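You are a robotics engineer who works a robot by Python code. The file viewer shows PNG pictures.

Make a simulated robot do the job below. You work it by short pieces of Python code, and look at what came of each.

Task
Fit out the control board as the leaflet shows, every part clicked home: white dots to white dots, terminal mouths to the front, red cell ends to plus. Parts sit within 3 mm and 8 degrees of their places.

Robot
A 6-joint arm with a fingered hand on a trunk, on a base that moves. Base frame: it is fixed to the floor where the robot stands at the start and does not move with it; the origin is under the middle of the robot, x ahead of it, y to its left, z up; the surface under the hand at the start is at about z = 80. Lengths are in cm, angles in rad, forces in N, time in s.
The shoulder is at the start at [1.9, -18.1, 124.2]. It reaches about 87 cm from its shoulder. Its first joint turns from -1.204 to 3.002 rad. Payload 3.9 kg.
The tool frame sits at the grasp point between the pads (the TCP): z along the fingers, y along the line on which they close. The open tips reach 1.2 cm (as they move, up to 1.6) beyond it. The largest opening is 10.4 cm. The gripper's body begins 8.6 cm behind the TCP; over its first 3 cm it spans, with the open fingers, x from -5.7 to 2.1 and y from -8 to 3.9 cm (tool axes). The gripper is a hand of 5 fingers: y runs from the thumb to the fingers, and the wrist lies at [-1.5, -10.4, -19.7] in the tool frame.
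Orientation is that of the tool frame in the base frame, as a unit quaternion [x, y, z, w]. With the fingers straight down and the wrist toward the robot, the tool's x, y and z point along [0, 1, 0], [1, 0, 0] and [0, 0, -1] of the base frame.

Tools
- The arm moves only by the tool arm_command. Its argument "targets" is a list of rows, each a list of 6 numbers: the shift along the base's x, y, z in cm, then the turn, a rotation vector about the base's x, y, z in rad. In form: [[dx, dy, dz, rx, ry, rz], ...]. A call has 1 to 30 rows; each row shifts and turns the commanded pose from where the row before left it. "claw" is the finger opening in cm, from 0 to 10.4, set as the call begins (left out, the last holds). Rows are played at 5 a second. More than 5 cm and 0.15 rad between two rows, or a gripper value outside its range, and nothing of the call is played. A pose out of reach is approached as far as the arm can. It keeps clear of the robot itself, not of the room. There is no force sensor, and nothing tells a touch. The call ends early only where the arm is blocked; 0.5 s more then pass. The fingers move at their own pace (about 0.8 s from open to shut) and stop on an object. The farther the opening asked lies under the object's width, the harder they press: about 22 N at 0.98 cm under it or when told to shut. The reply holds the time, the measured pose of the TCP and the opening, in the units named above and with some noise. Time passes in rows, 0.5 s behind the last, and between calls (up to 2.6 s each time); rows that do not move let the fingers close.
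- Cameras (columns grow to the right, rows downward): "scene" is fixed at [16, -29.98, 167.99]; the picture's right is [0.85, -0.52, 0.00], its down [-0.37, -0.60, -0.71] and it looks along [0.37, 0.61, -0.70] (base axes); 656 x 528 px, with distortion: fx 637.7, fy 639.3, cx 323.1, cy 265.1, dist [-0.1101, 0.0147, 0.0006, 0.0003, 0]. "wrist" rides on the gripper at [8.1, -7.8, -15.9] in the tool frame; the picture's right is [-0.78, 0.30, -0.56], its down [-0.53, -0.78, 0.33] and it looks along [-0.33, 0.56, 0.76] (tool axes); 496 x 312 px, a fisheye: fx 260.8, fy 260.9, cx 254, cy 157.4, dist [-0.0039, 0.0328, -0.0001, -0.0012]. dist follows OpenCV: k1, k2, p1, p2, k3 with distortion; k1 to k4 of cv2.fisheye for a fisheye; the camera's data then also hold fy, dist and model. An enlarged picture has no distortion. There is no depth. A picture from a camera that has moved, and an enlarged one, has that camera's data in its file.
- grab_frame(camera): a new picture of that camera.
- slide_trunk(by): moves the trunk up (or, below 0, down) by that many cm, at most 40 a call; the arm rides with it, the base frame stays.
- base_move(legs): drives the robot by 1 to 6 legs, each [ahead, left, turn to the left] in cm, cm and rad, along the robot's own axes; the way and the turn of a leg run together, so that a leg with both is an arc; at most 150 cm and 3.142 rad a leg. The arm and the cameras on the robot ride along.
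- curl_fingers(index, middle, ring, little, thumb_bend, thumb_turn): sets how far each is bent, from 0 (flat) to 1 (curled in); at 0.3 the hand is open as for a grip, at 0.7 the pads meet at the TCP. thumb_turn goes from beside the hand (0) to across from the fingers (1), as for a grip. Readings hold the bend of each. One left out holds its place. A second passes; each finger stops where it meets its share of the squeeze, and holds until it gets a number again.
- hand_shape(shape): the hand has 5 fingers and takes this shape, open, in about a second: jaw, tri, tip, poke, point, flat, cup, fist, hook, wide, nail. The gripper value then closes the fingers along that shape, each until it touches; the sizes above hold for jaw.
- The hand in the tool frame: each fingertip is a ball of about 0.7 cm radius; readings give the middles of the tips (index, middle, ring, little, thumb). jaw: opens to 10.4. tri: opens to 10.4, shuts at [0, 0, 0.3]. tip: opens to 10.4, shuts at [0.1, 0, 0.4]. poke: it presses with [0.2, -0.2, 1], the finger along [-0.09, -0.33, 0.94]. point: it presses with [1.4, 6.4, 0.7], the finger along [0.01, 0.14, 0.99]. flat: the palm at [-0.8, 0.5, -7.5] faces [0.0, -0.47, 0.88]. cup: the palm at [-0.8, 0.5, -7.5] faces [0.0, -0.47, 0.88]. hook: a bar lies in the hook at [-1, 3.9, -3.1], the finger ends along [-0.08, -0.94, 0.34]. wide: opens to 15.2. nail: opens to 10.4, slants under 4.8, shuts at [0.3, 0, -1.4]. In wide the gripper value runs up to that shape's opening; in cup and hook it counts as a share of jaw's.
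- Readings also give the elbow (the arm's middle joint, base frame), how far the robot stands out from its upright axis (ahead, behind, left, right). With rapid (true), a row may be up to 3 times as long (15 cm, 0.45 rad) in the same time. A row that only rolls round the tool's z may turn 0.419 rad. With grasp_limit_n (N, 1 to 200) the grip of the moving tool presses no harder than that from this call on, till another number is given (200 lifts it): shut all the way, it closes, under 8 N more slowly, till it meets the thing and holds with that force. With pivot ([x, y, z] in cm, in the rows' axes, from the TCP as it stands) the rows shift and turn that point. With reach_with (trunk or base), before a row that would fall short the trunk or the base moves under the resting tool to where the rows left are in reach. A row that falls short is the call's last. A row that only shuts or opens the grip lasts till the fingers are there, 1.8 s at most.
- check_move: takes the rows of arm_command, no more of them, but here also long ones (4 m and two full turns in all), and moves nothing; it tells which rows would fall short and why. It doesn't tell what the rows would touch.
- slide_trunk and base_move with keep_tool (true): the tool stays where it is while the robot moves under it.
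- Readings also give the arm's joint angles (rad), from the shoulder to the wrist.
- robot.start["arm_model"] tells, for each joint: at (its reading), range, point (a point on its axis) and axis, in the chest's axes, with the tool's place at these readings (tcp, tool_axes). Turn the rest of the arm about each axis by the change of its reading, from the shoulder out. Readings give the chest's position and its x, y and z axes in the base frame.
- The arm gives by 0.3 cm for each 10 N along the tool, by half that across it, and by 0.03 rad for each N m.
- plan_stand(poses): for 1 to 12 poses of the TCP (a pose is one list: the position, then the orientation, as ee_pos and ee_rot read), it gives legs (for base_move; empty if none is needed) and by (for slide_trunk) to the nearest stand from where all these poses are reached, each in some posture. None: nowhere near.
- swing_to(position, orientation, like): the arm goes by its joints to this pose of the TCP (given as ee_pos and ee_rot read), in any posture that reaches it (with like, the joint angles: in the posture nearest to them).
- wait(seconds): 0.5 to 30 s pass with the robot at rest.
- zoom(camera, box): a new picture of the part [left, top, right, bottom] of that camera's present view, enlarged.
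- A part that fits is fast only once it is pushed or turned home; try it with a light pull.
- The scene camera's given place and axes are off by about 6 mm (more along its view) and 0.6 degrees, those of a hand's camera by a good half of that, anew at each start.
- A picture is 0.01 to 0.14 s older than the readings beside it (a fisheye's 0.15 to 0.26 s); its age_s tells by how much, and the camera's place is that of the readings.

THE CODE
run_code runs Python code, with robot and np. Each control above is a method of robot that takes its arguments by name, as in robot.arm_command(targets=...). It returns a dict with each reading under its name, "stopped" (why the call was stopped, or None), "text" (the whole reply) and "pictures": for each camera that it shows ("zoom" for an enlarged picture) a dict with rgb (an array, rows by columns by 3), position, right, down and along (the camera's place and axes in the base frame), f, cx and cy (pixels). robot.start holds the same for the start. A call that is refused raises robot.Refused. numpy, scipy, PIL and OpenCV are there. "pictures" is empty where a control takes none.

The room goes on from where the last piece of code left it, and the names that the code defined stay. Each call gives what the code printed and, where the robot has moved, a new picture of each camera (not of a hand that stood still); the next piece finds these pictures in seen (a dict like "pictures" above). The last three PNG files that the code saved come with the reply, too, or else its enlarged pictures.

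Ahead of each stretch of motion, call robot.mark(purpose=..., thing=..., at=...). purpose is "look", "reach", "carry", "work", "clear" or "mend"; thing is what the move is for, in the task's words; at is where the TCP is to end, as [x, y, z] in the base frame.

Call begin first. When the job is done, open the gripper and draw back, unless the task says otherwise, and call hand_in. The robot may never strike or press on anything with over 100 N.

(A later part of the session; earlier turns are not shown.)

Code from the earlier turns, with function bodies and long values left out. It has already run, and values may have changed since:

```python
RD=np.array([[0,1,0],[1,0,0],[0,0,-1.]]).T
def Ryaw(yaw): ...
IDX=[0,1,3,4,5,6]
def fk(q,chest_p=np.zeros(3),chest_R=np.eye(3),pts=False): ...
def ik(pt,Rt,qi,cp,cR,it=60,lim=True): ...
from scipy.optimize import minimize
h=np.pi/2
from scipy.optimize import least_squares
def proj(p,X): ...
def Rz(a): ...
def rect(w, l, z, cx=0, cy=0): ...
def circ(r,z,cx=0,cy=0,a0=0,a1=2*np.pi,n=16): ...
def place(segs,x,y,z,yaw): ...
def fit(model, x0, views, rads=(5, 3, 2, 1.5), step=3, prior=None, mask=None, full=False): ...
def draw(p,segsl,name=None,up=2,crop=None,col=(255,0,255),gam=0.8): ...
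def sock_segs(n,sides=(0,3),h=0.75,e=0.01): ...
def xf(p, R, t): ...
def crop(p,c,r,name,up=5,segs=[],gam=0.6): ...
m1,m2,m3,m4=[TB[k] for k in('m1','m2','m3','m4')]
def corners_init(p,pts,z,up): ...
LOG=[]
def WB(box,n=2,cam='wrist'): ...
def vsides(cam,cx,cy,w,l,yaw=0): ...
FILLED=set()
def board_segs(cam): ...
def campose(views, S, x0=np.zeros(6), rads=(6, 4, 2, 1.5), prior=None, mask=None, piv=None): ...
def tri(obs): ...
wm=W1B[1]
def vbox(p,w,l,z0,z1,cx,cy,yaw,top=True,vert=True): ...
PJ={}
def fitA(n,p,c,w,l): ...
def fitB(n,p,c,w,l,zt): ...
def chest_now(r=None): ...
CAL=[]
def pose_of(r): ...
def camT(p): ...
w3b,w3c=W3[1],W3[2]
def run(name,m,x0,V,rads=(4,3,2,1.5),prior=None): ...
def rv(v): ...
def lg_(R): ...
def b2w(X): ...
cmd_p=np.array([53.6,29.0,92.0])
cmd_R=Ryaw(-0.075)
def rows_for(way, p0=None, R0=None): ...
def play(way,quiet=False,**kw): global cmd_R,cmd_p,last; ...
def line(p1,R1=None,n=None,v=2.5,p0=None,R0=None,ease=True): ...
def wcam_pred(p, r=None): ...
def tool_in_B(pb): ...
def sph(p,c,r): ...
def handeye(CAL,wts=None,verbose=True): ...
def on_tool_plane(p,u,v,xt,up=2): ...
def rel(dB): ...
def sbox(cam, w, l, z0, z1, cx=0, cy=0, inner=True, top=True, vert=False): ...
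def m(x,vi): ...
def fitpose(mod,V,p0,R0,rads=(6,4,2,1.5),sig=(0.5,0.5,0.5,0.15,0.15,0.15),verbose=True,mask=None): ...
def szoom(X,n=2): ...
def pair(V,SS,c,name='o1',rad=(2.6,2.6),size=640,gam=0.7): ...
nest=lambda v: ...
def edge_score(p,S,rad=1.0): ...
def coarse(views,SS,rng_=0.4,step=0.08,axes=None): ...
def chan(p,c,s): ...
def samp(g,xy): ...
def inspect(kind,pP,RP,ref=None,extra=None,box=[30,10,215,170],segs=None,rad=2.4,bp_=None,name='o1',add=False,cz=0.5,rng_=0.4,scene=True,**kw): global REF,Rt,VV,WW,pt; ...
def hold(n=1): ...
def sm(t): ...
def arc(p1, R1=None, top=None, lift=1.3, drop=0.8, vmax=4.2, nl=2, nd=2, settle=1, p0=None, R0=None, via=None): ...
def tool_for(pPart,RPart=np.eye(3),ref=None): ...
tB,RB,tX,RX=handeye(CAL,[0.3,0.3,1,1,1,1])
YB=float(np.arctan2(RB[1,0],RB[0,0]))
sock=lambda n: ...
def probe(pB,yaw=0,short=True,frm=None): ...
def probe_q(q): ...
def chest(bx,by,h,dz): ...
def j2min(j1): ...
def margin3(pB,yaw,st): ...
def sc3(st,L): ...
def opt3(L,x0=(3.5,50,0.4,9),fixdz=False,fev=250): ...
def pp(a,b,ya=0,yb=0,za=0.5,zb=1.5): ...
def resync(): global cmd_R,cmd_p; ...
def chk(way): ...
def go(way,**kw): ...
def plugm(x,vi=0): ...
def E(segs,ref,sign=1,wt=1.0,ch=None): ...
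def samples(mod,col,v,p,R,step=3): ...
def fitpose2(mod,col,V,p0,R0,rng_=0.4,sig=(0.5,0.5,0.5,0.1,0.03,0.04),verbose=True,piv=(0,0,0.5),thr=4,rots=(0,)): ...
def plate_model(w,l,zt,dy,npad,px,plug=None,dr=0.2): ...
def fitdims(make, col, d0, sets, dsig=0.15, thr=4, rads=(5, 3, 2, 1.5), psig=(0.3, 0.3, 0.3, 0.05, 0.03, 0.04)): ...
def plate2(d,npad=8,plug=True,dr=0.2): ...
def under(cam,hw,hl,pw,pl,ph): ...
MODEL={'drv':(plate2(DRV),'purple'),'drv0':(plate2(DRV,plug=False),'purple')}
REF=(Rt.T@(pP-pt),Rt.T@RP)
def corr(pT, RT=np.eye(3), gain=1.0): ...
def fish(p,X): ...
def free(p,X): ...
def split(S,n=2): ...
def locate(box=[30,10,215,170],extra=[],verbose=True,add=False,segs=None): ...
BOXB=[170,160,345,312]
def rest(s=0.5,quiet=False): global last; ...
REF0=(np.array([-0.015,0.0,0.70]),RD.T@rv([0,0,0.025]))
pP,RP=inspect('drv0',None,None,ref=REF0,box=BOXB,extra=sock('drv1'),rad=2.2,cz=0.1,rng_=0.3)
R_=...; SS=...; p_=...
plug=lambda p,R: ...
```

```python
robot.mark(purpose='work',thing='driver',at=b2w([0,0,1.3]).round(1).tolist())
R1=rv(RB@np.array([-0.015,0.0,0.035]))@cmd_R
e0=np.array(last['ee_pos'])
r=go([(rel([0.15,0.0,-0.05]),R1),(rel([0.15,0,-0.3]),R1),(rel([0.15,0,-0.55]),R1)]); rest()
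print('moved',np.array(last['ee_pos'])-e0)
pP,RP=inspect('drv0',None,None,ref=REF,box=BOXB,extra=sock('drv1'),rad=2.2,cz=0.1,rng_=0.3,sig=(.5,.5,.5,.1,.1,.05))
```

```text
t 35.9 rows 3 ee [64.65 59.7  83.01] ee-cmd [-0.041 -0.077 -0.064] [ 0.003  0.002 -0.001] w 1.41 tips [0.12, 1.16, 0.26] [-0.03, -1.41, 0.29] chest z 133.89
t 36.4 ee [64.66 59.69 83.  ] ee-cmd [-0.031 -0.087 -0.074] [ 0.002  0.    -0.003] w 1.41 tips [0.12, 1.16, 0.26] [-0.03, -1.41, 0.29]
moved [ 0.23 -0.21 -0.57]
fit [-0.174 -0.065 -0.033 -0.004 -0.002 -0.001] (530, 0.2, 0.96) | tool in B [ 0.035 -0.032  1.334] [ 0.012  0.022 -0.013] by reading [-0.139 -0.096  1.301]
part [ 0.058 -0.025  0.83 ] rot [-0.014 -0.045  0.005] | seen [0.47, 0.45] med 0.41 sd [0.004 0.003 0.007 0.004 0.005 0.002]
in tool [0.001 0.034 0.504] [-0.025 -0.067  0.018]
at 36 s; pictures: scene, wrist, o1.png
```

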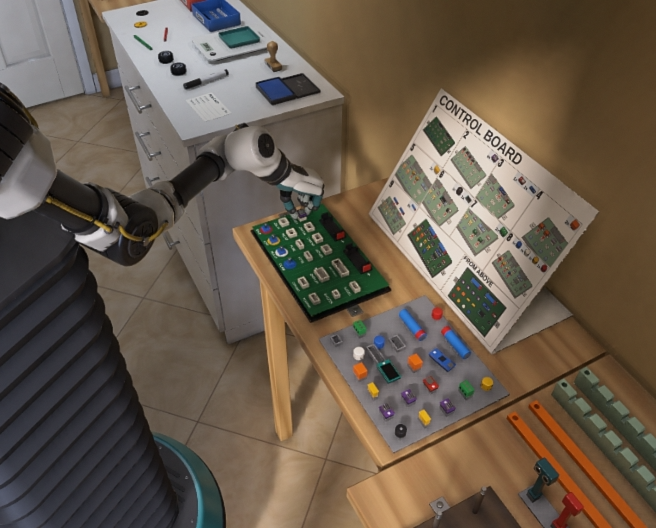

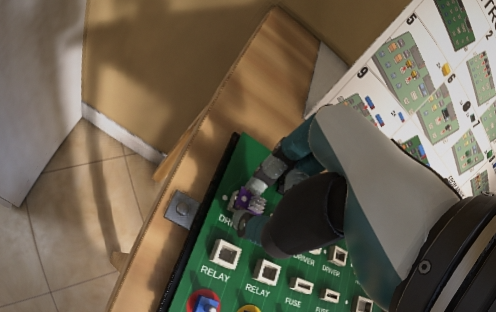

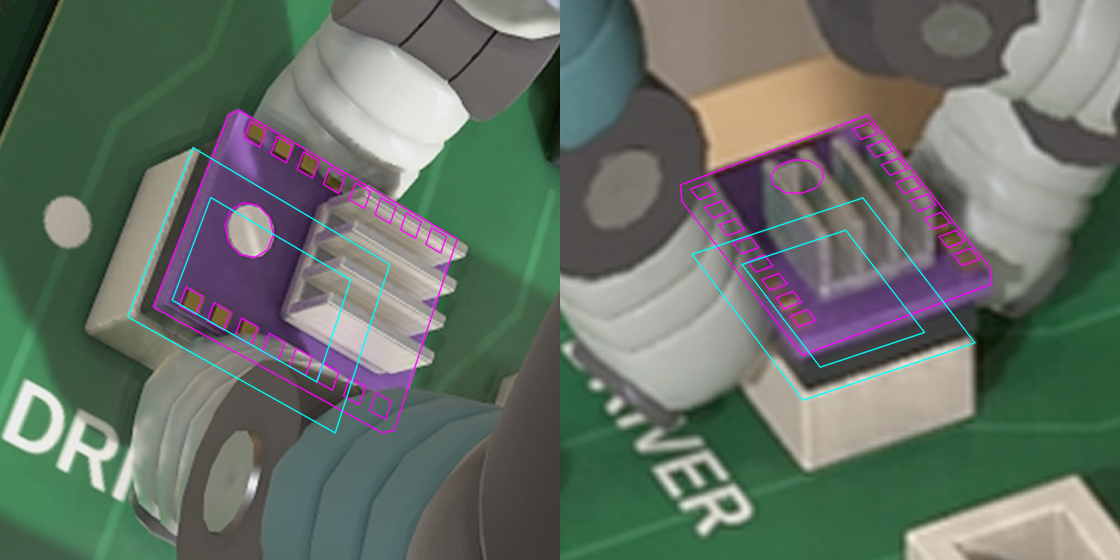

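```python
e0=np.array(last['ee_pos'])
r=go([(rel([-0.02,0,-0.15]),cmd_R),(rel([-0.03,0,-0.32]),cmd_R)]); rest()
print('moved',np.array(last['ee_pos'])-e0)
pP,RP=inspect('drv0',pP-[0,0,0.05],np.eye(3),box=BOXB,extra=sock('drv1'),rad=2.2,cz=0.1,rng_=0.2,sig=(.5,.5,.5,.1,.1,.05))
_=crop(VV[1],pP,55,'o2',up=7,segs=[],gam=0.45)
```

```text
t 37.1 rows 2 ee [64.57 59.68 82.8 ] ee-cmd [-0.091 -0.099  0.046] [ 0.003 -0.001 -0.004] w 1.4 tips [0.14, 1.15, 0.3] [0.03, -1.28, 0.26] chest z 133.89
t 37.6 ee [64.55 59.69 82.79] ee-cmd [-0.111 -0.089  0.036] [ 0.003 -0.001 -0.004] w 1.34 tips [0.13, 1.15, 0.32] [0.03, -1.28, 0.26]
moved [-0.11  0.   -0.21]
fit [-0.291 -0.077 -0.027 -0.003 -0.001 -0.002] (525, 0.2, 0.96) | tool in B [ 0.042 -0.027  1.118] [ 0.012  0.02  -0.013] by reading [-0.249 -0.105  1.091]
part [0.048 0.003 0.82 ] rot [-0.027 -0.038  0.012] | seen [0.51, 0.43] med 0.48 sd [0.004 0.004 0.008 0.004 0.005 0.002]
in tool [0.027 0.011 0.298] [-0.039 -0.057  0.026]
at 38 s; pictures: scene, wrist, o1.png, o2.png
```

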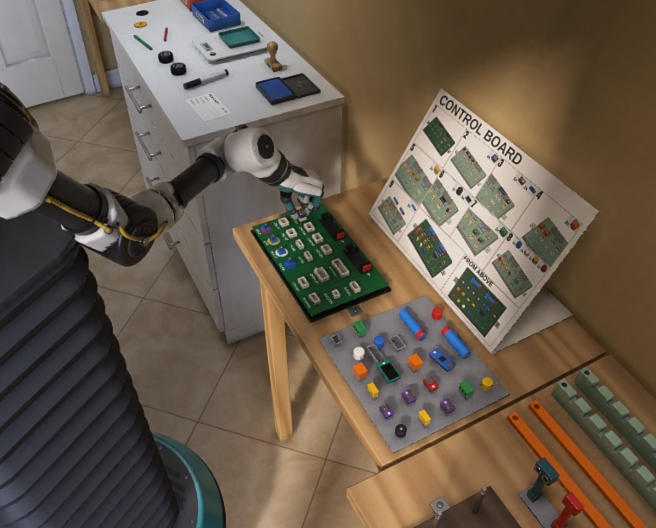

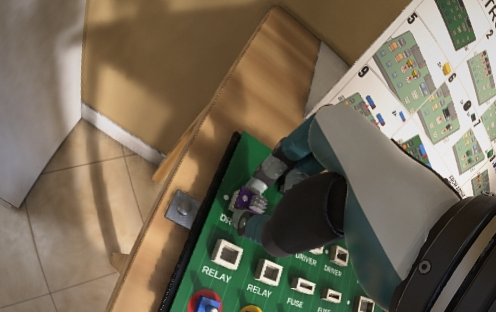

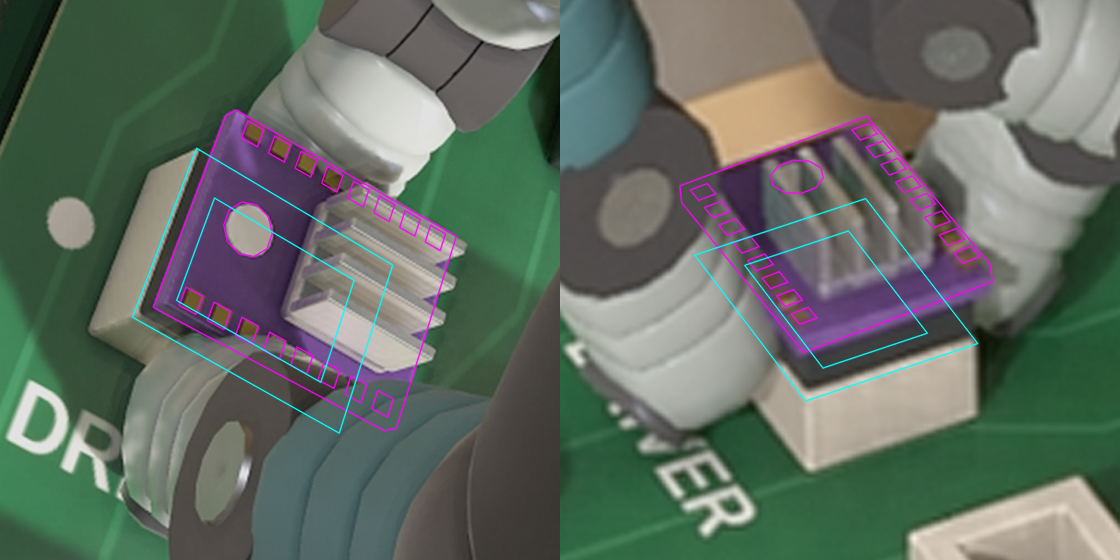

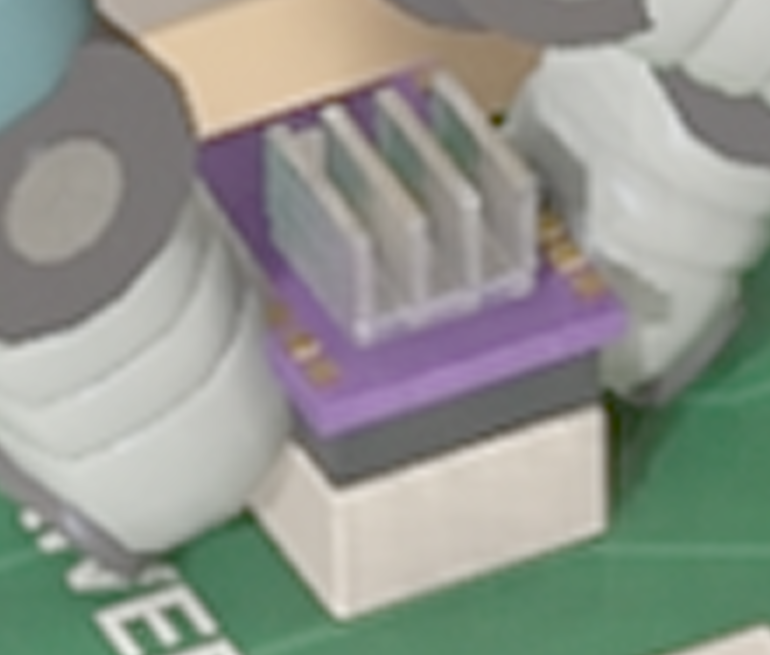

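```python
e0=np.array(last['ee_pos'])
r=go([(rel([0,0,0.1]),cmd_R),(rel([0,0,0.3]),cmd_R),(rel([0,0,0.5]),cmd_R)],claw=0,grasp_limit_n=3); rest()
print('moved',np.array(last['ee_pos'])-e0)
pP,RP=inspect('drv0',pP+[0,0,0.1],np.eye(3),box=BOXB,extra=sock('drv1'),rad=2.2,cz=0.1,rng_=0.3,sig=(.5,.5,.5,.1,.1,.05))
```

```text
t 38.7 rows 3 ee [64.46 59.64 83.02] ee-cmd [-0.201 -0.139 -0.234] [ 0.003  0.002 -0.004] w 1.35 tips [0.08, 1.3, 0.33] [-0.02, -1.41, 0.26] chest z 133.8
t 39.2 ee [64.47 59.63 83.02] ee-cmd [-0.191 -0.149 -0.234] [ 0.003 -0.001 -0.004] w 1.48 tips [0.08, 1.3, 0.33] [-0.02, -1.41, 0.26]
moved [-0.08 -0.06  0.23]
fit [-0.298 -0.094 -0.001 -0.002 -0.003 -0.002] (516, 0.21, 0.96) | tool in B [-0.026 -0.076  1.321] [ 0.011  0.021 -0.013] by reading [-0.324 -0.171  1.321]
part [0.038 0.002 0.831] rot [-0.029 -0.033  0.011] | seen [0.58, 0.45] med 0.47 sd [0.004 0.004 0.007 0.004 0.004 0.002]
in tool [0.074 0.073 0.49 ] [-0.039 -0.055  0.025]
at 39 s; pictures: scene, wrist, o1.png
```

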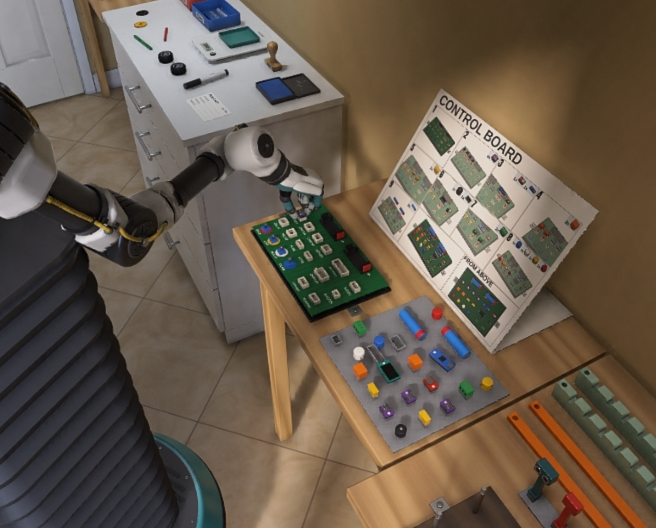

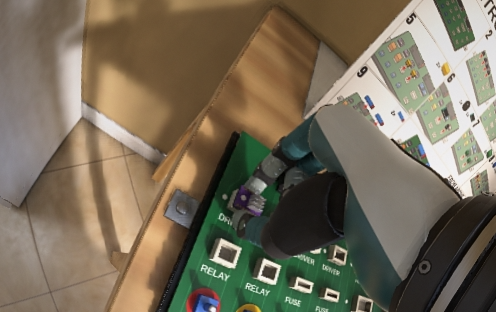

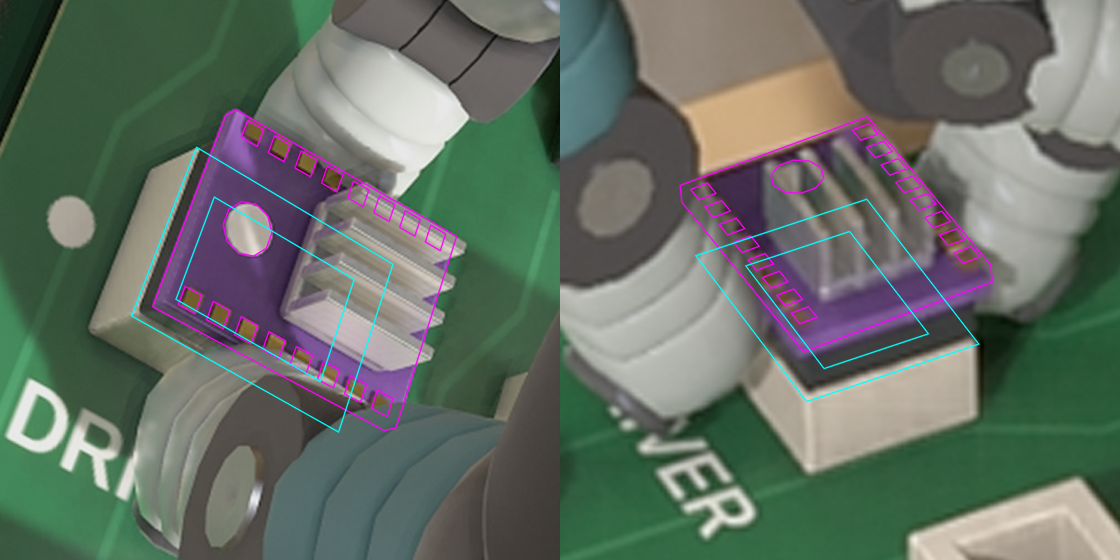

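```python
e0=np.array(last['ee_pos'])
r=go([(rel([0,0,0.15]),cmd_R),(rel([0,0,0.35]),cmd_R)]); rest()
print('moved',np.array(last['ee_pos'])-e0)
pP,RP=inspect('drv0',pP+[0,0,0.1],np.eye(3),box=BOXB,extra=sock('drv1'),rad=2.2,cz=0.1,rng_=0.3,sig=(.5,.5,.5,.1,.1,.05))
```

```text
t 40.1 rows 2 ee [64.6  59.74 83.52] ee-cmd [-0.062 -0.039 -0.084] [ 0.003 -0.001 -0.004] w 1.49 tips [0.12, 1.39, 0.35] [-0.02, -1.41, 0.26] chest z 133.8
t 40.6 ee [64.6  59.76 83.56] ee-cmd [-0.062 -0.019 -0.044] [ 0.003 -0.001 -0.004] w 1.49 tips [0.12, 1.39, 0.35] [-0.02, -1.41, 0.26]
moved [0.13 0.13 0.54]
fit [-0.2   -0.021  0.042 -0.002 -0.002 -0.002] (543, 0.21, 0.98) | tool in B [-0.005 -0.009  1.819] [ 0.011  0.021 -0.013] by reading [-0.204 -0.031  1.861]
part [0.033 0.001 0.824] rot [-0.028 -0.029  0.004] | seen [0.45, 0.4] med 0.41 sd [0.004 0.004 0.008 0.004 0.006 0.002]
in tool [0.    0.058 0.994] [-0.04  -0.049  0.017]
at 41 s; pictures: scene, wrist, o1.png
```

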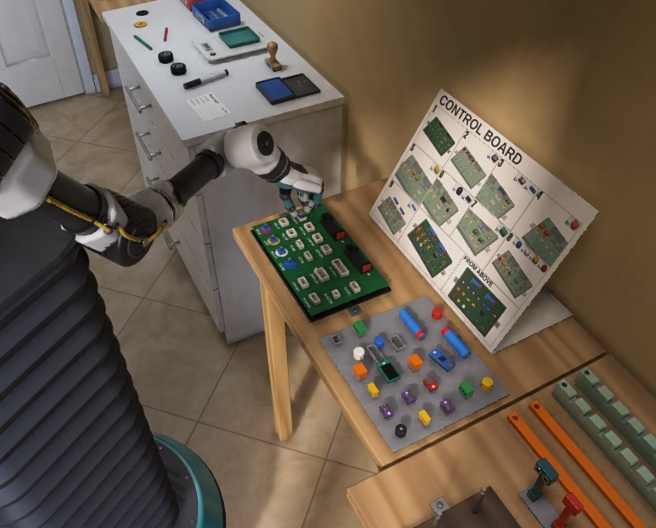

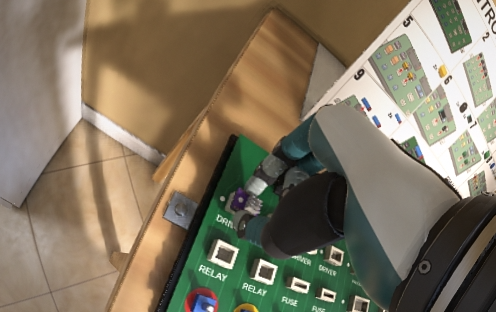

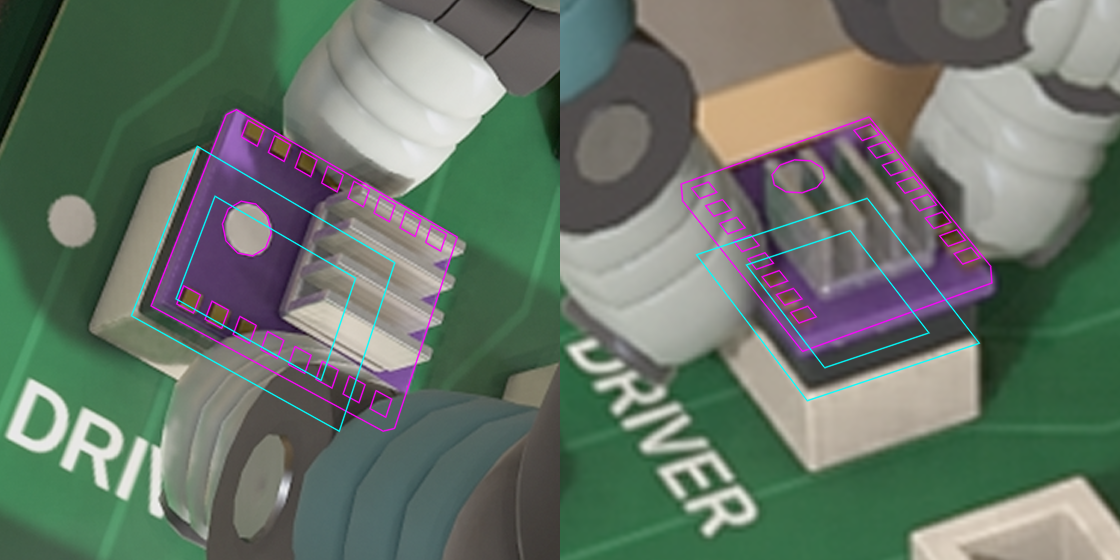

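```python
FILLED.add('drv1')
PARTS={}
FLAT=(0.3,0.3,0.3,0.002,0.002,0.03)
for n,yaw in [('dB',0),('dC',np.pi),('dD',0)]:
    p,R,_=fitpose2(*MODEL['drv0'],[m3,wm],[PJ[n][0],PJ[n][1],-0.29],Rz(yaw),rng_=0.1,sig=FLAT); PARTS[n]=('drv0',p,R)
dd,PS=fitdims(lambda d:plate2([d[0],d[1],0.66,0.17,d[2],d[3],1.4,2.2,0.5,1.5,0.68],npad=9,plug=False),'red',[1.6,2.45,0.73,0.67],[([m3,wm],np.array([0.385,-47.315,-0.29]),Rz(np.pi))],psig=FLAT)
RAD=[dd[0],dd[1],0.66,0.17,dd[2],dd[3],1.4,2.2,0.5,1.5,0.68]
MODEL['radio0']=(plate2(RAD,npad=9,plug=False),'red'); MODEL['radio']=(plate2(RAD,npad=9),'red'); PARTS['radio']=('radio0',)+PS[0]
def mseg(kind,p,R,v): return np.array([e[0] for e in MODEL[kind][0](R.T@(v['position']-p))])@R.T+p
pair([m3,wm],[[mseg(*PARTS['radio'],v)] for v in (m3,wm)],PARTS['radio'][1]+[0,0,.5],rad=(2,2))
st=(3.08,50.35,0.49,9.5)
for pB,y in [((-8.6,-48.3,0.5),-h),((-8.6,-48.3,3.5),-h),((0,-11.4,1.5),h),((0,-11.4,4),h),((-4.1,-47.7,0.5),0),((-4.1,-47.7,3.5),0),((.4,-52.1,3.5),0),((.4,-47.3,0.5),-h),((0,-22.8,1.5),h),((-4,-30,4.5),0)]:
    print(pB,round(y,2),[np.round(v,2) for v in margin3(pB,y,st)])
```

```text
part [ -4.127 -47.704  -0.242] rot [ 0.    -0.    -0.001] | seen [0.79, 0.7] med 0.21 sd [0.006 0.006 0.011 0.001 0.001 0.005]
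part [ -8.624 -48.304  -0.227] rot [ 0.    0.   -3.14] | seen [0.88, 0.7] med 0.27 sd [0.005 0.005 0.009 0.001 0.001 0.005]
part [  0.368 -52.082  -0.25 ] rot [ 0.    -0.    -0.002] | seen [0.8, 0.68] med 0.22 sd [0.007 0.006 0.012 0.001 0.001 0.005]
dims [1.677 2.375 0.764 0.718]
  pose [  0.376 -47.275  -0.254] [-0.    -0.     3.141]
(-8.6, -48.3, 0.5) -1.57 [np.float64(0.33), np.float64(0.31), array([-0.11,  0.64,  0.  ,  1.45,  0.09, -1.68,  2.09])]
(-8.6, -48.3, 3.5) -1.57 [np.float64(0.25), np.float64(0.28), array([-0.15,  0.71,  0.  ,  1.56,  0.17, -1.76,  2.12])]
(0, -11.4, 1.5) 1.57 [np.float64(0.56), np.float64(0.24), array([ 0.54,  0.33,  0.  ,  1.03,  0.9 , -1.35, -1.24])]
(0, -11.4, 4) 1.57 [np.float64(0.57), np.float64(0.28), array([ 0.52,  0.35,  0.  ,  1.13,  0.9 , -1.41, -1.17])]
(-4.1, -47.7, 0.5) 0 [np.float64(0.63), np.float64(0.19), array([-0.52,  0.96,  0.  ,  1.51,  0.37, -0.51,  0.98])]
(-4.1, -47.7, 3.5) 0 [np.float64(0.48), np.float64(0.13), array([-0.67,  1.13,  0.  ,  1.59,  0.31, -0.48,  1.24])]
(0.4, -52.1, 3.5) 0 [np.float64(0.7), np.float64(0.16), array([-0.45,  1.08,  0.  ,  1.38,  0.68, -0.48,  0.75])]
(0.4, -47.3, 0.5) -1.57 [np.float64(0.49), np.float64(0.24), array([ 0.31,  0.55,  0.  ,  0.94, -0.08, -1.52,  1.9 ])]
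(0, -22.8, 1.5) 1.57 [np.float64(0.63), np.float64(0.23), array([ 0.41,  0.56,  0.  ,  1.08,  1.14, -1.37, -1.33])]
(-4, -30, 4.5) 0 [np.float64(0.48), np.float64(0.38), array([-0.17,  0.56,  0.  ,  1.77,  0.11, -1.08,  0.79])]
at 41 s; pictures: o1.png
```

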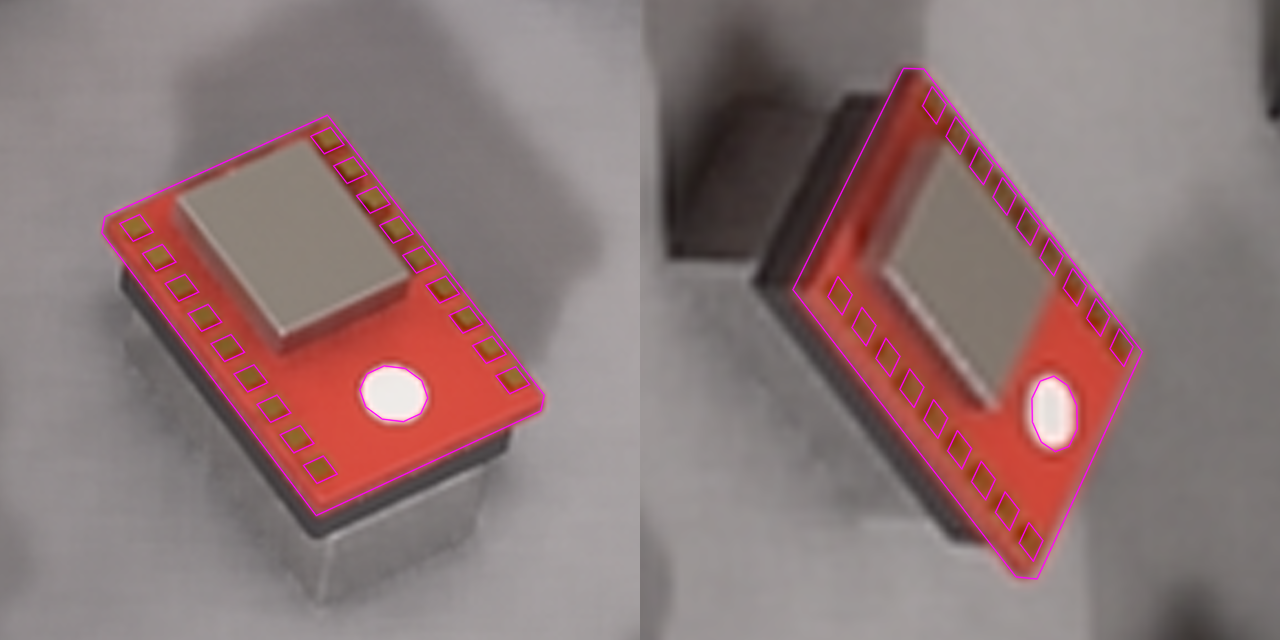

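```python
ZM=-1.05; ZN=-0.29
BLK={'tA':(-4.10,-31.72,1.37,2.15,-0.29,1.07),'tB':(4.889,-50.93,1.37,2.15,-0.29,1.07),'rA':(-8.62,-39.915,1.56,1.95,-0.29,1.27),'rB':(0.38,-42.586,1.56,1.95,-0.29,1.27),
     'fA':(-8.619,-44.059,0.975,1.975,-0.1,0.985),'fB':(-4.118,-52.224,0.975,1.975,-0.1,0.985)}
NEST={'dA':(-8.612,-31.583,1.47,1.97),'dB':(-4.12,-47.70,1.47,1.97),'dC':(-8.62,-48.30,1.47,1.97),'dD':(0.375,-52.085,1.47,1.97),'radio':(0.38,-47.28,1.17,2.17),
      'tA':(-4.10,-31.72,1.27,2.17),'tB':(4.889,-50.93,1.27,2.17),'rA':(-8.62,-39.915,1.57,1.77),'rB':(0.38,-42.586,1.57,1.77),'fA':(-8.619,-44.059,0.93,2.01),'fB':(-4.118,-52.224,0.93,2.01),'buz':(-8.61,-52.45,1.07,1.47)}
def nest_segs(v,c,empty=True):
    cx,cy,w,l=c; sd=vsides(v['position'],cx,cy,w,l); b=rect(w,l,ZM,cx,cy); S=[b[i] for i in sd]
    if empty: S+=rect(w,l,ZN,cx,cy)+rect(w-0.44,l-0.44,ZN,cx,cy)
    return S
for n,c0 in [('nD',(0.39,-37.1,1.77,2.97)),('nP',(-4.115,-37.3,1.57,4.17))]:
    V=[m1,w3b]
    if n=='nP': c_,w_,l_,_=corners_init(w3b,[(604,540),(645,437),(880,580),(848,683)],ZN,2); c0=(c_[0],c_[1],w_,l_)
    else: c_,w_,l_,_=corners_init(w3b,[(716,268),(752,169),(907,270),(874,371)],ZN,2); c0=(c_[0],c_[1],w_,l_)
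    x,info=fit(lambda x,vi:np.array(nest_segs(V[vi],x[:4]))+[0,0,x[4]],np.r_[c0,0],V,rads=(3,2,1.5)); print(n,x,info); NEST[n]=tuple(x[:4])
KNOB={k:PJ[k][:2] for k in('kW','kB','kR','kY')}
GONE={'dA','nD','nP'}
def mat_segs(v):
    S=[]
    for n,c in NEST.items():
        if n in GONE: S+=nest_segs(v,c)
    for n,(cx,cy,w,l,z0,z1) in BLK.items():
        if n not in GONE: S+=vbox(v,w,l,z0,z1,cx,cy,0,vert=False)
    for n,(k,p,R) in PARTS.items():
        if n not in GONE:
            M_=mseg(k,p,R,v); S+=[s for s in M_ if np.linalg.norm(s[1]-s[0])>1.0]
    for n in('proc','disp'):
        if n not in GONE and n not in PARTS: x=PJ[n]; S+=list(place(rect(x[3],x[4],0.3 if n=='proc' else x[5]),x[0],x[1],0,x[2]))
    for n,c in KNOB.items():
        if n not in GONE: S+=circ(0.92,0.25,c[0],c[1],n=10)
    return np.array(S)
def all_segs(v): return np.concatenate([mat_segs(v),board_segs(v['position'])])
GZ=0.77   # TCP above the fitted origin of a plate part when pinched
def approach(goal,yaw,claw,thing,top=4.3,hover=1.9,lift=1.5,via=None):
    goal=np.array(goal,float)
    robot.mark(purpose='reach',thing=thing,at=b2w(goal).round(1).tolist())
    way=arc(b2w(goal+[0,0,hover]),Ryaw(YB+yaw),top=tB[2]+top,lift=lift,drop=1.0,nd=3,settle=2,via=via)
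    return go(way,claw=claw)
goal=PARTS['dC'][1]+[0,0,GZ]; print(goal)
r=approach(goal,-h,2.45,'driver')
BOXM=[120,110,330,300]
pt,Rt,WW=locate(box=BOXM,segs=mat_segs)
_=draw(WW[0],[mat_segs(WW[0])],'o1',up=1.7)
```

```text
nD [  0.402 -37.07    1.765   2.969  -0.072] (398, 0.12, 0.98)
nP [ -4.1   -37.551   1.568   4.173  -0.07 ] (529, 0.16, 0.98)
[ -8.624 -48.304   0.543]
t 46.0 rows 23 ee [52.45 12.27 84.12] ee-cmd [-0.051 -0.005 -0.012] [-0.004  0.004 -0.003] w 2.4 tips [-0.02, 1.88, 0.38] [-0.02, -1.9, 0.32] chest z 133.78
fit [ 0.178  0.061 -0.046  0.01  -0.019 -0.002] (613, 0.31, 0.75) | tool in B [ -8.852 -48.374   2.481] [-0.029  0.007 -1.572] by reading [ -8.675 -48.313   2.431]
at 46 s; pictures: scene, wrist, o1.png
```

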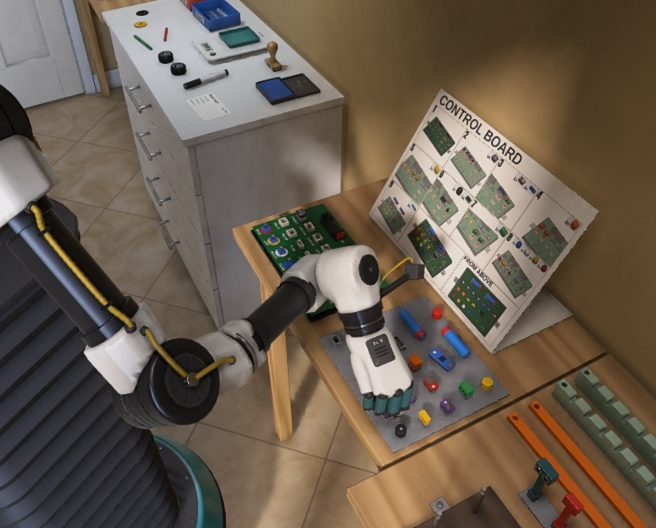

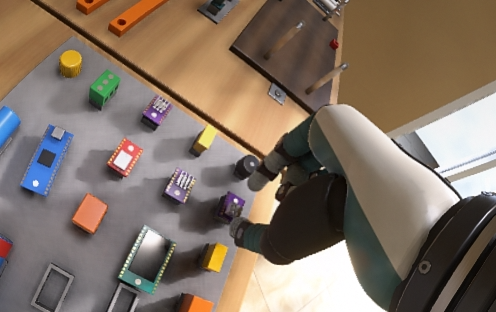

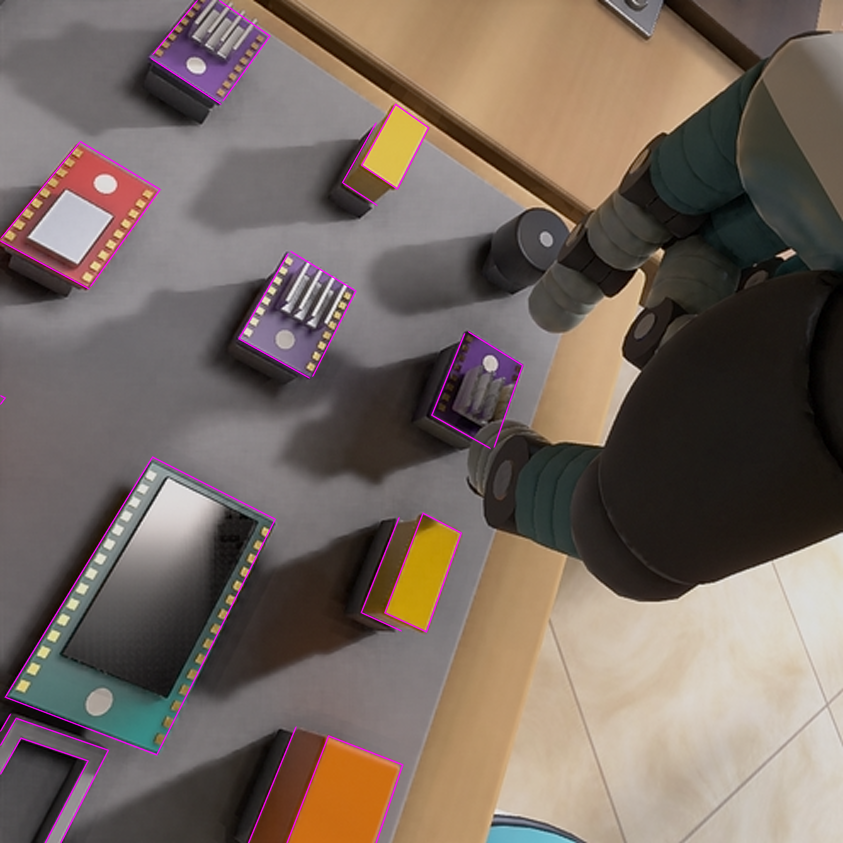

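```python
def locate(box=[30,10,215,170],extra=[],verbose=True,add=False,segs=None):
    wa=WB(box); w=wcam_pred(wa); S=board_segs(w['position']) if segs is None else np.array(segs(w))
    S2=split(S,3); d=coarse([w],[S2[free(w,S2[:,0])&free(w,S2[:,1])]])
    e,R=pose_of(last); piv=RB.T@(e-tB)
    (R_,t_),x,info,sd=campose([w],S,np.r_[d,0,0,0],rads=(4,3,2,1.5),piv=piv,prior=lambda x:np.tile(x/np.array([.5,.5,.5,.006,.006,.006])*0.3,60),mask=lambda vi,uv,X:free(w,X))
    out=[xf(wcam_pred(v),R_,t_) for v in [wa]+[WB(b) for b in extra]]
    if add: CAL.append((LOG[-1],wa,out[0]))
    pt,Rt=tool_in_B(out[0])
    if verbose: print('fit',x,info,'| tool in B',pt,lg_(Rt@RD.T),'by reading',piv)
    return pt,Rt,out
pt,Rt,WW=locate(box=BOXM,segs=mat_segs)
def descend(goal,n=4,**kw):
    d=np.array(goal)-pt; way=[]
    for i in range(1,n+1):
        t=i/n; way.append((rel([d[0]*min(1,t*2),d[1]*min(1,t*2),d[2]*(0.5*t+0.5*sm(t))]),cmd_R))
    return go(way+[way[-1]]*2,**kw)
r=descend(goal)
pP,RP=inspect('drv0',PARTS['dC'][1],PARTS['dC'][2],box=BOXM,segs=mat_segs,rng_=0.1,scene=False,rad=3.2,sig=(.1,.1,.02,.01,.01,.03))
```

```text
fit [ 0.214  0.086  0.015 -0.    -0.002 -0.   ] (622, 0.32, 0.72) | tool in B [ -8.889 -48.399   2.416] [-0.007  0.001 -1.574] by reading [ -8.675 -48.313   2.431]
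t 47.2 rows 6 ee [52.75 12.28 82.27] ee-cmd [-0.022 -0.069  0.011] [-0.004  0.004 -0.003] w 2.4 tips [-0.02, 1.88, 0.38] [-0.02, -1.9, 0.32] chest z 133.78
fit [ 0.077 -0.062  0.068 -0.    -0.001 -0.001] (637, 0.28, 0.72) | tool in B [ -8.453 -48.219   0.513] [-0.007 -0.    -1.574] by reading [ -8.376 -48.281   0.581]
part [ -8.513 -48.192  -0.072] rot [0.012 0.    3.139] | seen [0.67] med 0.17 sd [0.012 0.012 0.024 0.003 0.004 0.002]
in tool [-0.058 -0.029  0.585] [-0.006  0.    -1.571]
at 47 s; pictures: scene, wrist, o1.png
```

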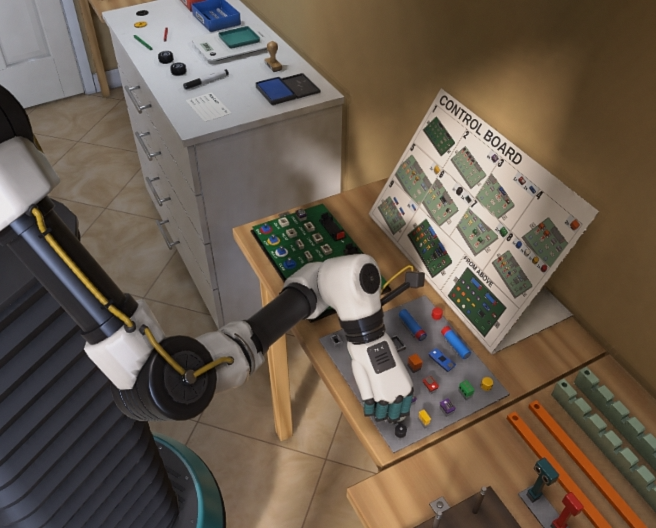

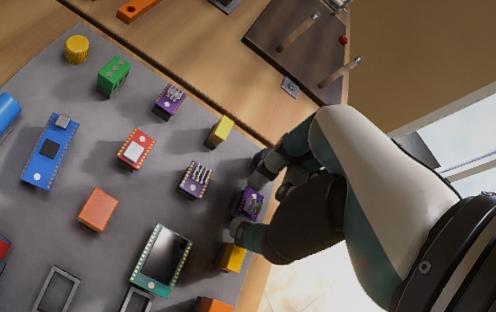

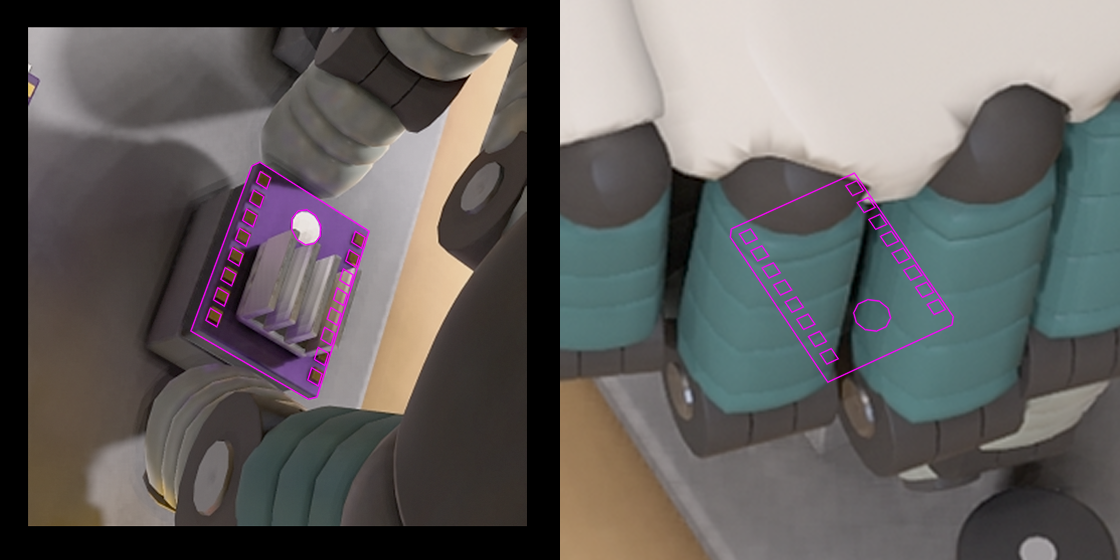

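```python
import inspect as _i
def rob(r,c): return np.sign(r)*c*np.sqrt(np.log1p((r/c)**2))
def fitpose2(mod,col,V,p0,R0,rng_=0.4,sig=(0.5,0.5,0.5,0.1,0.03,0.04),verbose=True,piv=(0,0,0.5),thr=4,rots=(0,),pw=3.0):
    p0=np.array(p0,float); piv=np.array(piv,float); D=[d for v in V for d in samples(mod,col,v,p0,R0)]; sig=np.array(sig,float)
    tot={id(v):sum(d[4].sum() for d in D if d[0] is v) for v in V}
    def pose(x): R=rv(x[3:])@R0; return p0+R0@piv+x[:3]-R@piv,R
    def score(x,dcm):
        p,R=pose(x); s=0
        for v,ch,X,n,W,sc in D:
            d=max(1.0,dcm*sc); g=chan(v,ch,round(d*0.5,1)); uv=proj(v,X@R.T+p)
            s+=np.sum(W*np.tanh((samp(g,uv+n*d)-samp(g,uv-n*d))/(thr*3)))/tot[id(v)]
        return s-0.01*np.sum((x/sig)**2)
    x=np.zeros(6)
    if rng_>0:
        g=np.arange(-rng_,rng_+1e-6,0.1); c=[(score(np.r_[a,b,cc,rr,0,0],0.07),a,b,cc,rr) for a in g for b in g for cc in g for rr in rots]
        c.sort(reverse=True); best=None
        for cand in c[:4]:
            xx=np.r_[cand[1:],0,0]
            for dcm in(0.07,0.035):
                r=minimize(lambda y:-score(y,dcm),xx,method='Nelder-Mead',options=dict(maxfev=400,initial_simplex=xx+np.r_[np.zeros((1,6)),np.diag(np.minimum(dcm*0.7,sig))])); xx=r.x
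            if best is None or r.fun<best[0]: best=(r.fun,xx)
        x=best[1]
    for rad in(3,2,1.5):
        p,R=pose(x); obs=[]
        for v,ch,X,n,W,sc in D:
            uv=proj(v,X@R.T+p); ts=np.arange(-rad-1,rad+1.01,0.25); g=chan(v,ch,0.8)
            pr=samp(g,uv[:,None]+n[:,None]*ts[None,:,None]); d=pr[:,4:]-pr[:,:-4]; tt=ts[2:-2]
            k=np.argmax(d,1); i=np.arange(len(k)); kk=np.clip(k,2,len(tt)-3); a,b,c_=d[i,kk-2],d[i,kk],d[i,kk+2]
            off=np.clip(0.5*(a-c_)/np.minimum(a-2*b+c_,-1e-6),-1,1)*0.5
            H,Wd=g.shape; ok=(k==kk)&(b>thr*0.4)&(uv[:,0]>3)&(uv[:,0]<Wd-4)&(uv[:,1]>3)&(uv[:,1]<H-4)
            obs.append((v,X[ok],(uv+n*(tt[kk]+off)[:,None])[ok],n[ok],(np.sqrt(W*np.minimum(b.clip(0)/thr/1.5,1)))[ok],ok.mean()))
        def res(x,pr=True):
            p,R=pose(x); r=np.concatenate([np.sum((proj(v,X@R.T+p)-q)*n,1)*w for v,X,q,n,w,_ in obs if len(X)])
            return np.r_[rob(r,0.7),x/sig*pw] if pr else r
        s=least_squares(res,x); x=s.x
    p,R=pose(x); r=res(x,False); sd=np.sqrt(np.diag(np.linalg.inv(s.jac.T@s.jac)))*0.7
    if verbose: print('part',p,'rot',lg_(R@(Rz(np.pi) if R[0,0]<-0.5 else np.eye(3))),'| seen',[round(float(o[5]),2) for o in obs],'med',round(float(np.median(abs(r))),2))
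    SS=[np.array([e[0] for e in mod(R.T@(v['position']-p))])@R.T+p for v in V]
    return p,R,SS
r=go([(rel([-0.17,-0.05,0]),cmd_R)]*2)
r=play(hold(1),claw=0,grasp_limit_n=10); rest()
pP,RP=inspect('drv0',PARTS['dC'][1]+[0,0,0.04],PARTS['dC'][2],box=BOXM,segs=mat_segs,rng_=0.2,scene=False,rad=2.6,sig=(.15,.15,.05,.03,.05,.03))
```

```text
t 47.7 rows 2 ee [52.66 12.46 82.29] ee-cmd [0.062 0.147 0.031] [-0.004  0.004 -0.003] w 2.4 tips [-0.02, 1.88, 0.38] [-0.02, -1.9, 0.32] chest z 133.78
t 48.9 rows 1 ee [52.61 12.23 82.27] ee-cmd [ 0.012 -0.083  0.011] [-0.004  0.004 -0.003] w 1.57 tips [-0.02, 1.53, 0.47] [0.03, -1.64, 0.28] chest z 133.78
t 49.4 ee [52.61 12.25 82.27] ee-cmd [ 0.012 -0.063  0.011] [-0.004  0.004 -0.003] w 1.55 tips [-0.02, 1.53, 0.47] [0.03, -1.64, 0.28]
fit [ 0.068 -0.063 -0.008  0.     0.    -0.   ] (638, 0.26, 0.72) | tool in B [ -8.581 -48.258   0.589] [-0.006 -0.001 -1.574] by reading [ -8.513 -48.321   0.581]
part [ -8.586 -48.191  -0.187] rot [ 0.004  0.021 -0.012] | seen [0.53] med 0.29
in tool [-0.003 -0.071  0.776] [-0.02  -0.007 -1.579]
at 49 s; pictures: scene, wrist, o1.png
```

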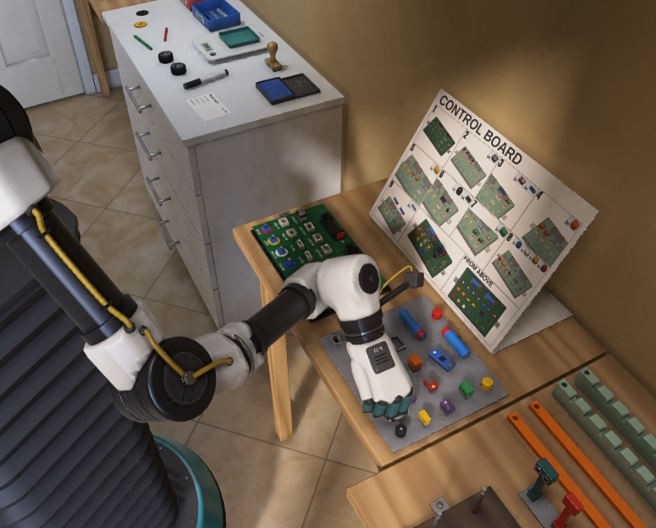

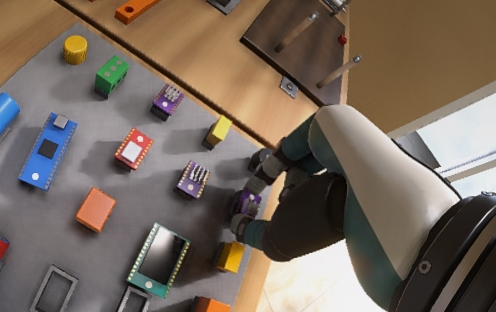

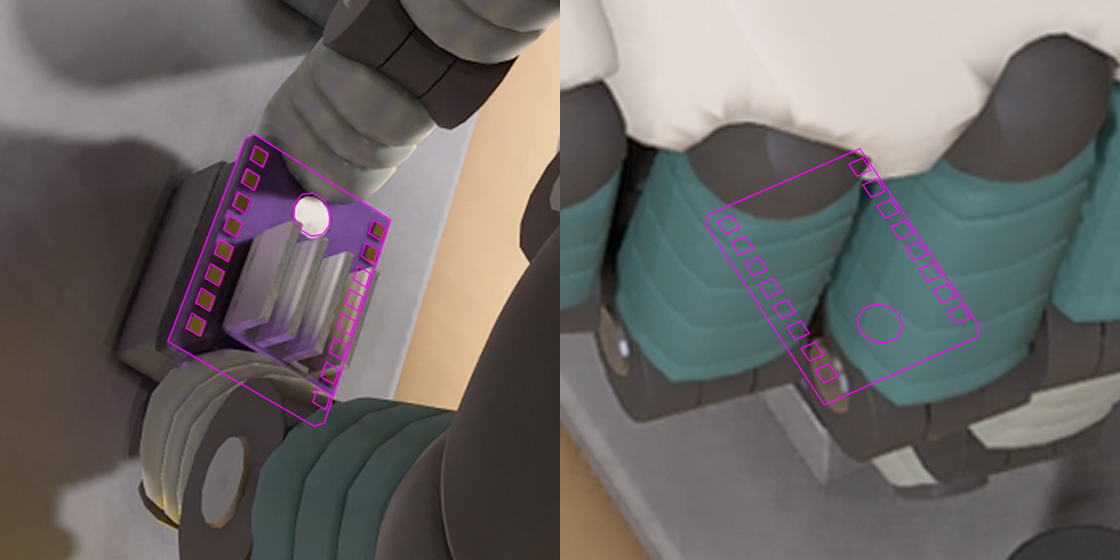

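```python
def arc(p1,R1=None,top=None,lift=1.3,drop=0.8,vmax=4.0,nl=2,nd=2,settle=0,p0=None,R0=None,via=None):
    p0=(cmd_p if p0 is None else np.array(p0,float)).copy(); R0=cmd_R if R0 is None else R0; R1=R0 if R1 is None else R1; p1=np.array(p1,float)
    w=lg_(R1@R0.T)
    if via is not None: w=lg_(R1@R0.T@Rz(-via))   # small rest besides a turn about z by via
    ang=np.linalg.norm(w)+(abs(via) if via is not None else 0)
    if via is not None: ang=max(abs(via),0)+0.02
    need=max(np.linalg.norm((p1-p0)[:2])/vmax,ang/0.146,1.5); n=int(np.ceil(need+2))
    v=np.array([min(1,(i+0.5)/2,(n-i-0.5)/2) for i in range(n)]); ss=np.cumsum(v)/v.sum()
    way=[]
    for i in range(1,nl+1): way.append((p0+[0,0,lift*(i/nl)**1.3],R0))
    z0=p0[2]+(lift if nl else 0); z1=p1[2]+(drop if nd else 0); top=max(top,z0,z1)
    for i in range(1,n+1):
        s=ss[i-1]; k=min(3,n/2)
        up=1-(1-min(1,i/k))**2; dn=1-(1-min(1,(n-i)/k))**2
        z=z0+(top-z0)*up if i<=n/2 else z1+(top-z1)*dn
        way.append((np.r_[p0[:2]+(p1-p0)[:2]*s,z],rv(w*s)@(Rz(via*s) if via is not None else np.eye(3))@R0))
    for i in range(1,nd+1): way.append((p1+[0,0,drop*(1-i/nd)**1.4],R1))
    return way+[(p1,R1)]*settle
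def carry(pT,thing,RT=np.eye(3),top=4.4,via=None,off=(0,0,0),seat=None,lift=1.4):
    ptg,Rtg=tool_for(pT,RT); ptg=ptg+np.array(off)
    robot.mark(purpose='carry',thing=thing,at=b2w(ptg-[0,0,1.0]).round(1).tolist())
    way=arc(b2w(ptg),RB@Rtg,top=tB[2]+top,lift=lift,drop=1.0,nd=3,via=via)
    r=go(way,quiet=True); rest()
REF=(REF[0],RD.T@rv([-0.01,-0.003,0])@Rz(-1.579))
GONE.add('dC')
print(lg_(tool_for([0,-11.4,1.85])[1]@RD.T))
carry([0,-11.4,1.9],'driver',via=np.pi)
BOXB=[150,120,345,312]
pP,RP=inspect('drv',None,None,ref=REF,box=BOXB,extra=sock('drv4'),rad=2.4,cz=-0.1,rng_=0.2,sig=(.3,.3,.3,.03,.05,.04))
```

```text
[0.005 0.01  1.579]
t 57.0 ee [64.05 48.35 84.38] ee-cmd [ 0.108 -0.131  0.008] [ 0.     0.004 -0.005] w 0.01 tips [0.31, -0.06, 0.32] [-0.69, -0.2, 0.26]
fit [-0.158 -0.037  0.099 -0.    -0.002  0.003] (841, 0.17, 1.0) | tool in B [  0.28  -11.413   2.585] [0.01  0.014 1.571] by reading [  0.122 -11.449   2.684]
part [  0.412 -11.393   1.931] rot [ 0.005  0.014 -0.019] | seen [0.11, 0.05, 0.29] med 0.37
in tool [-0.142  0.021  0.651] [ 0.005 -0.007 -1.589]
at 58 s; pictures: scene, wrist, o1.png
```

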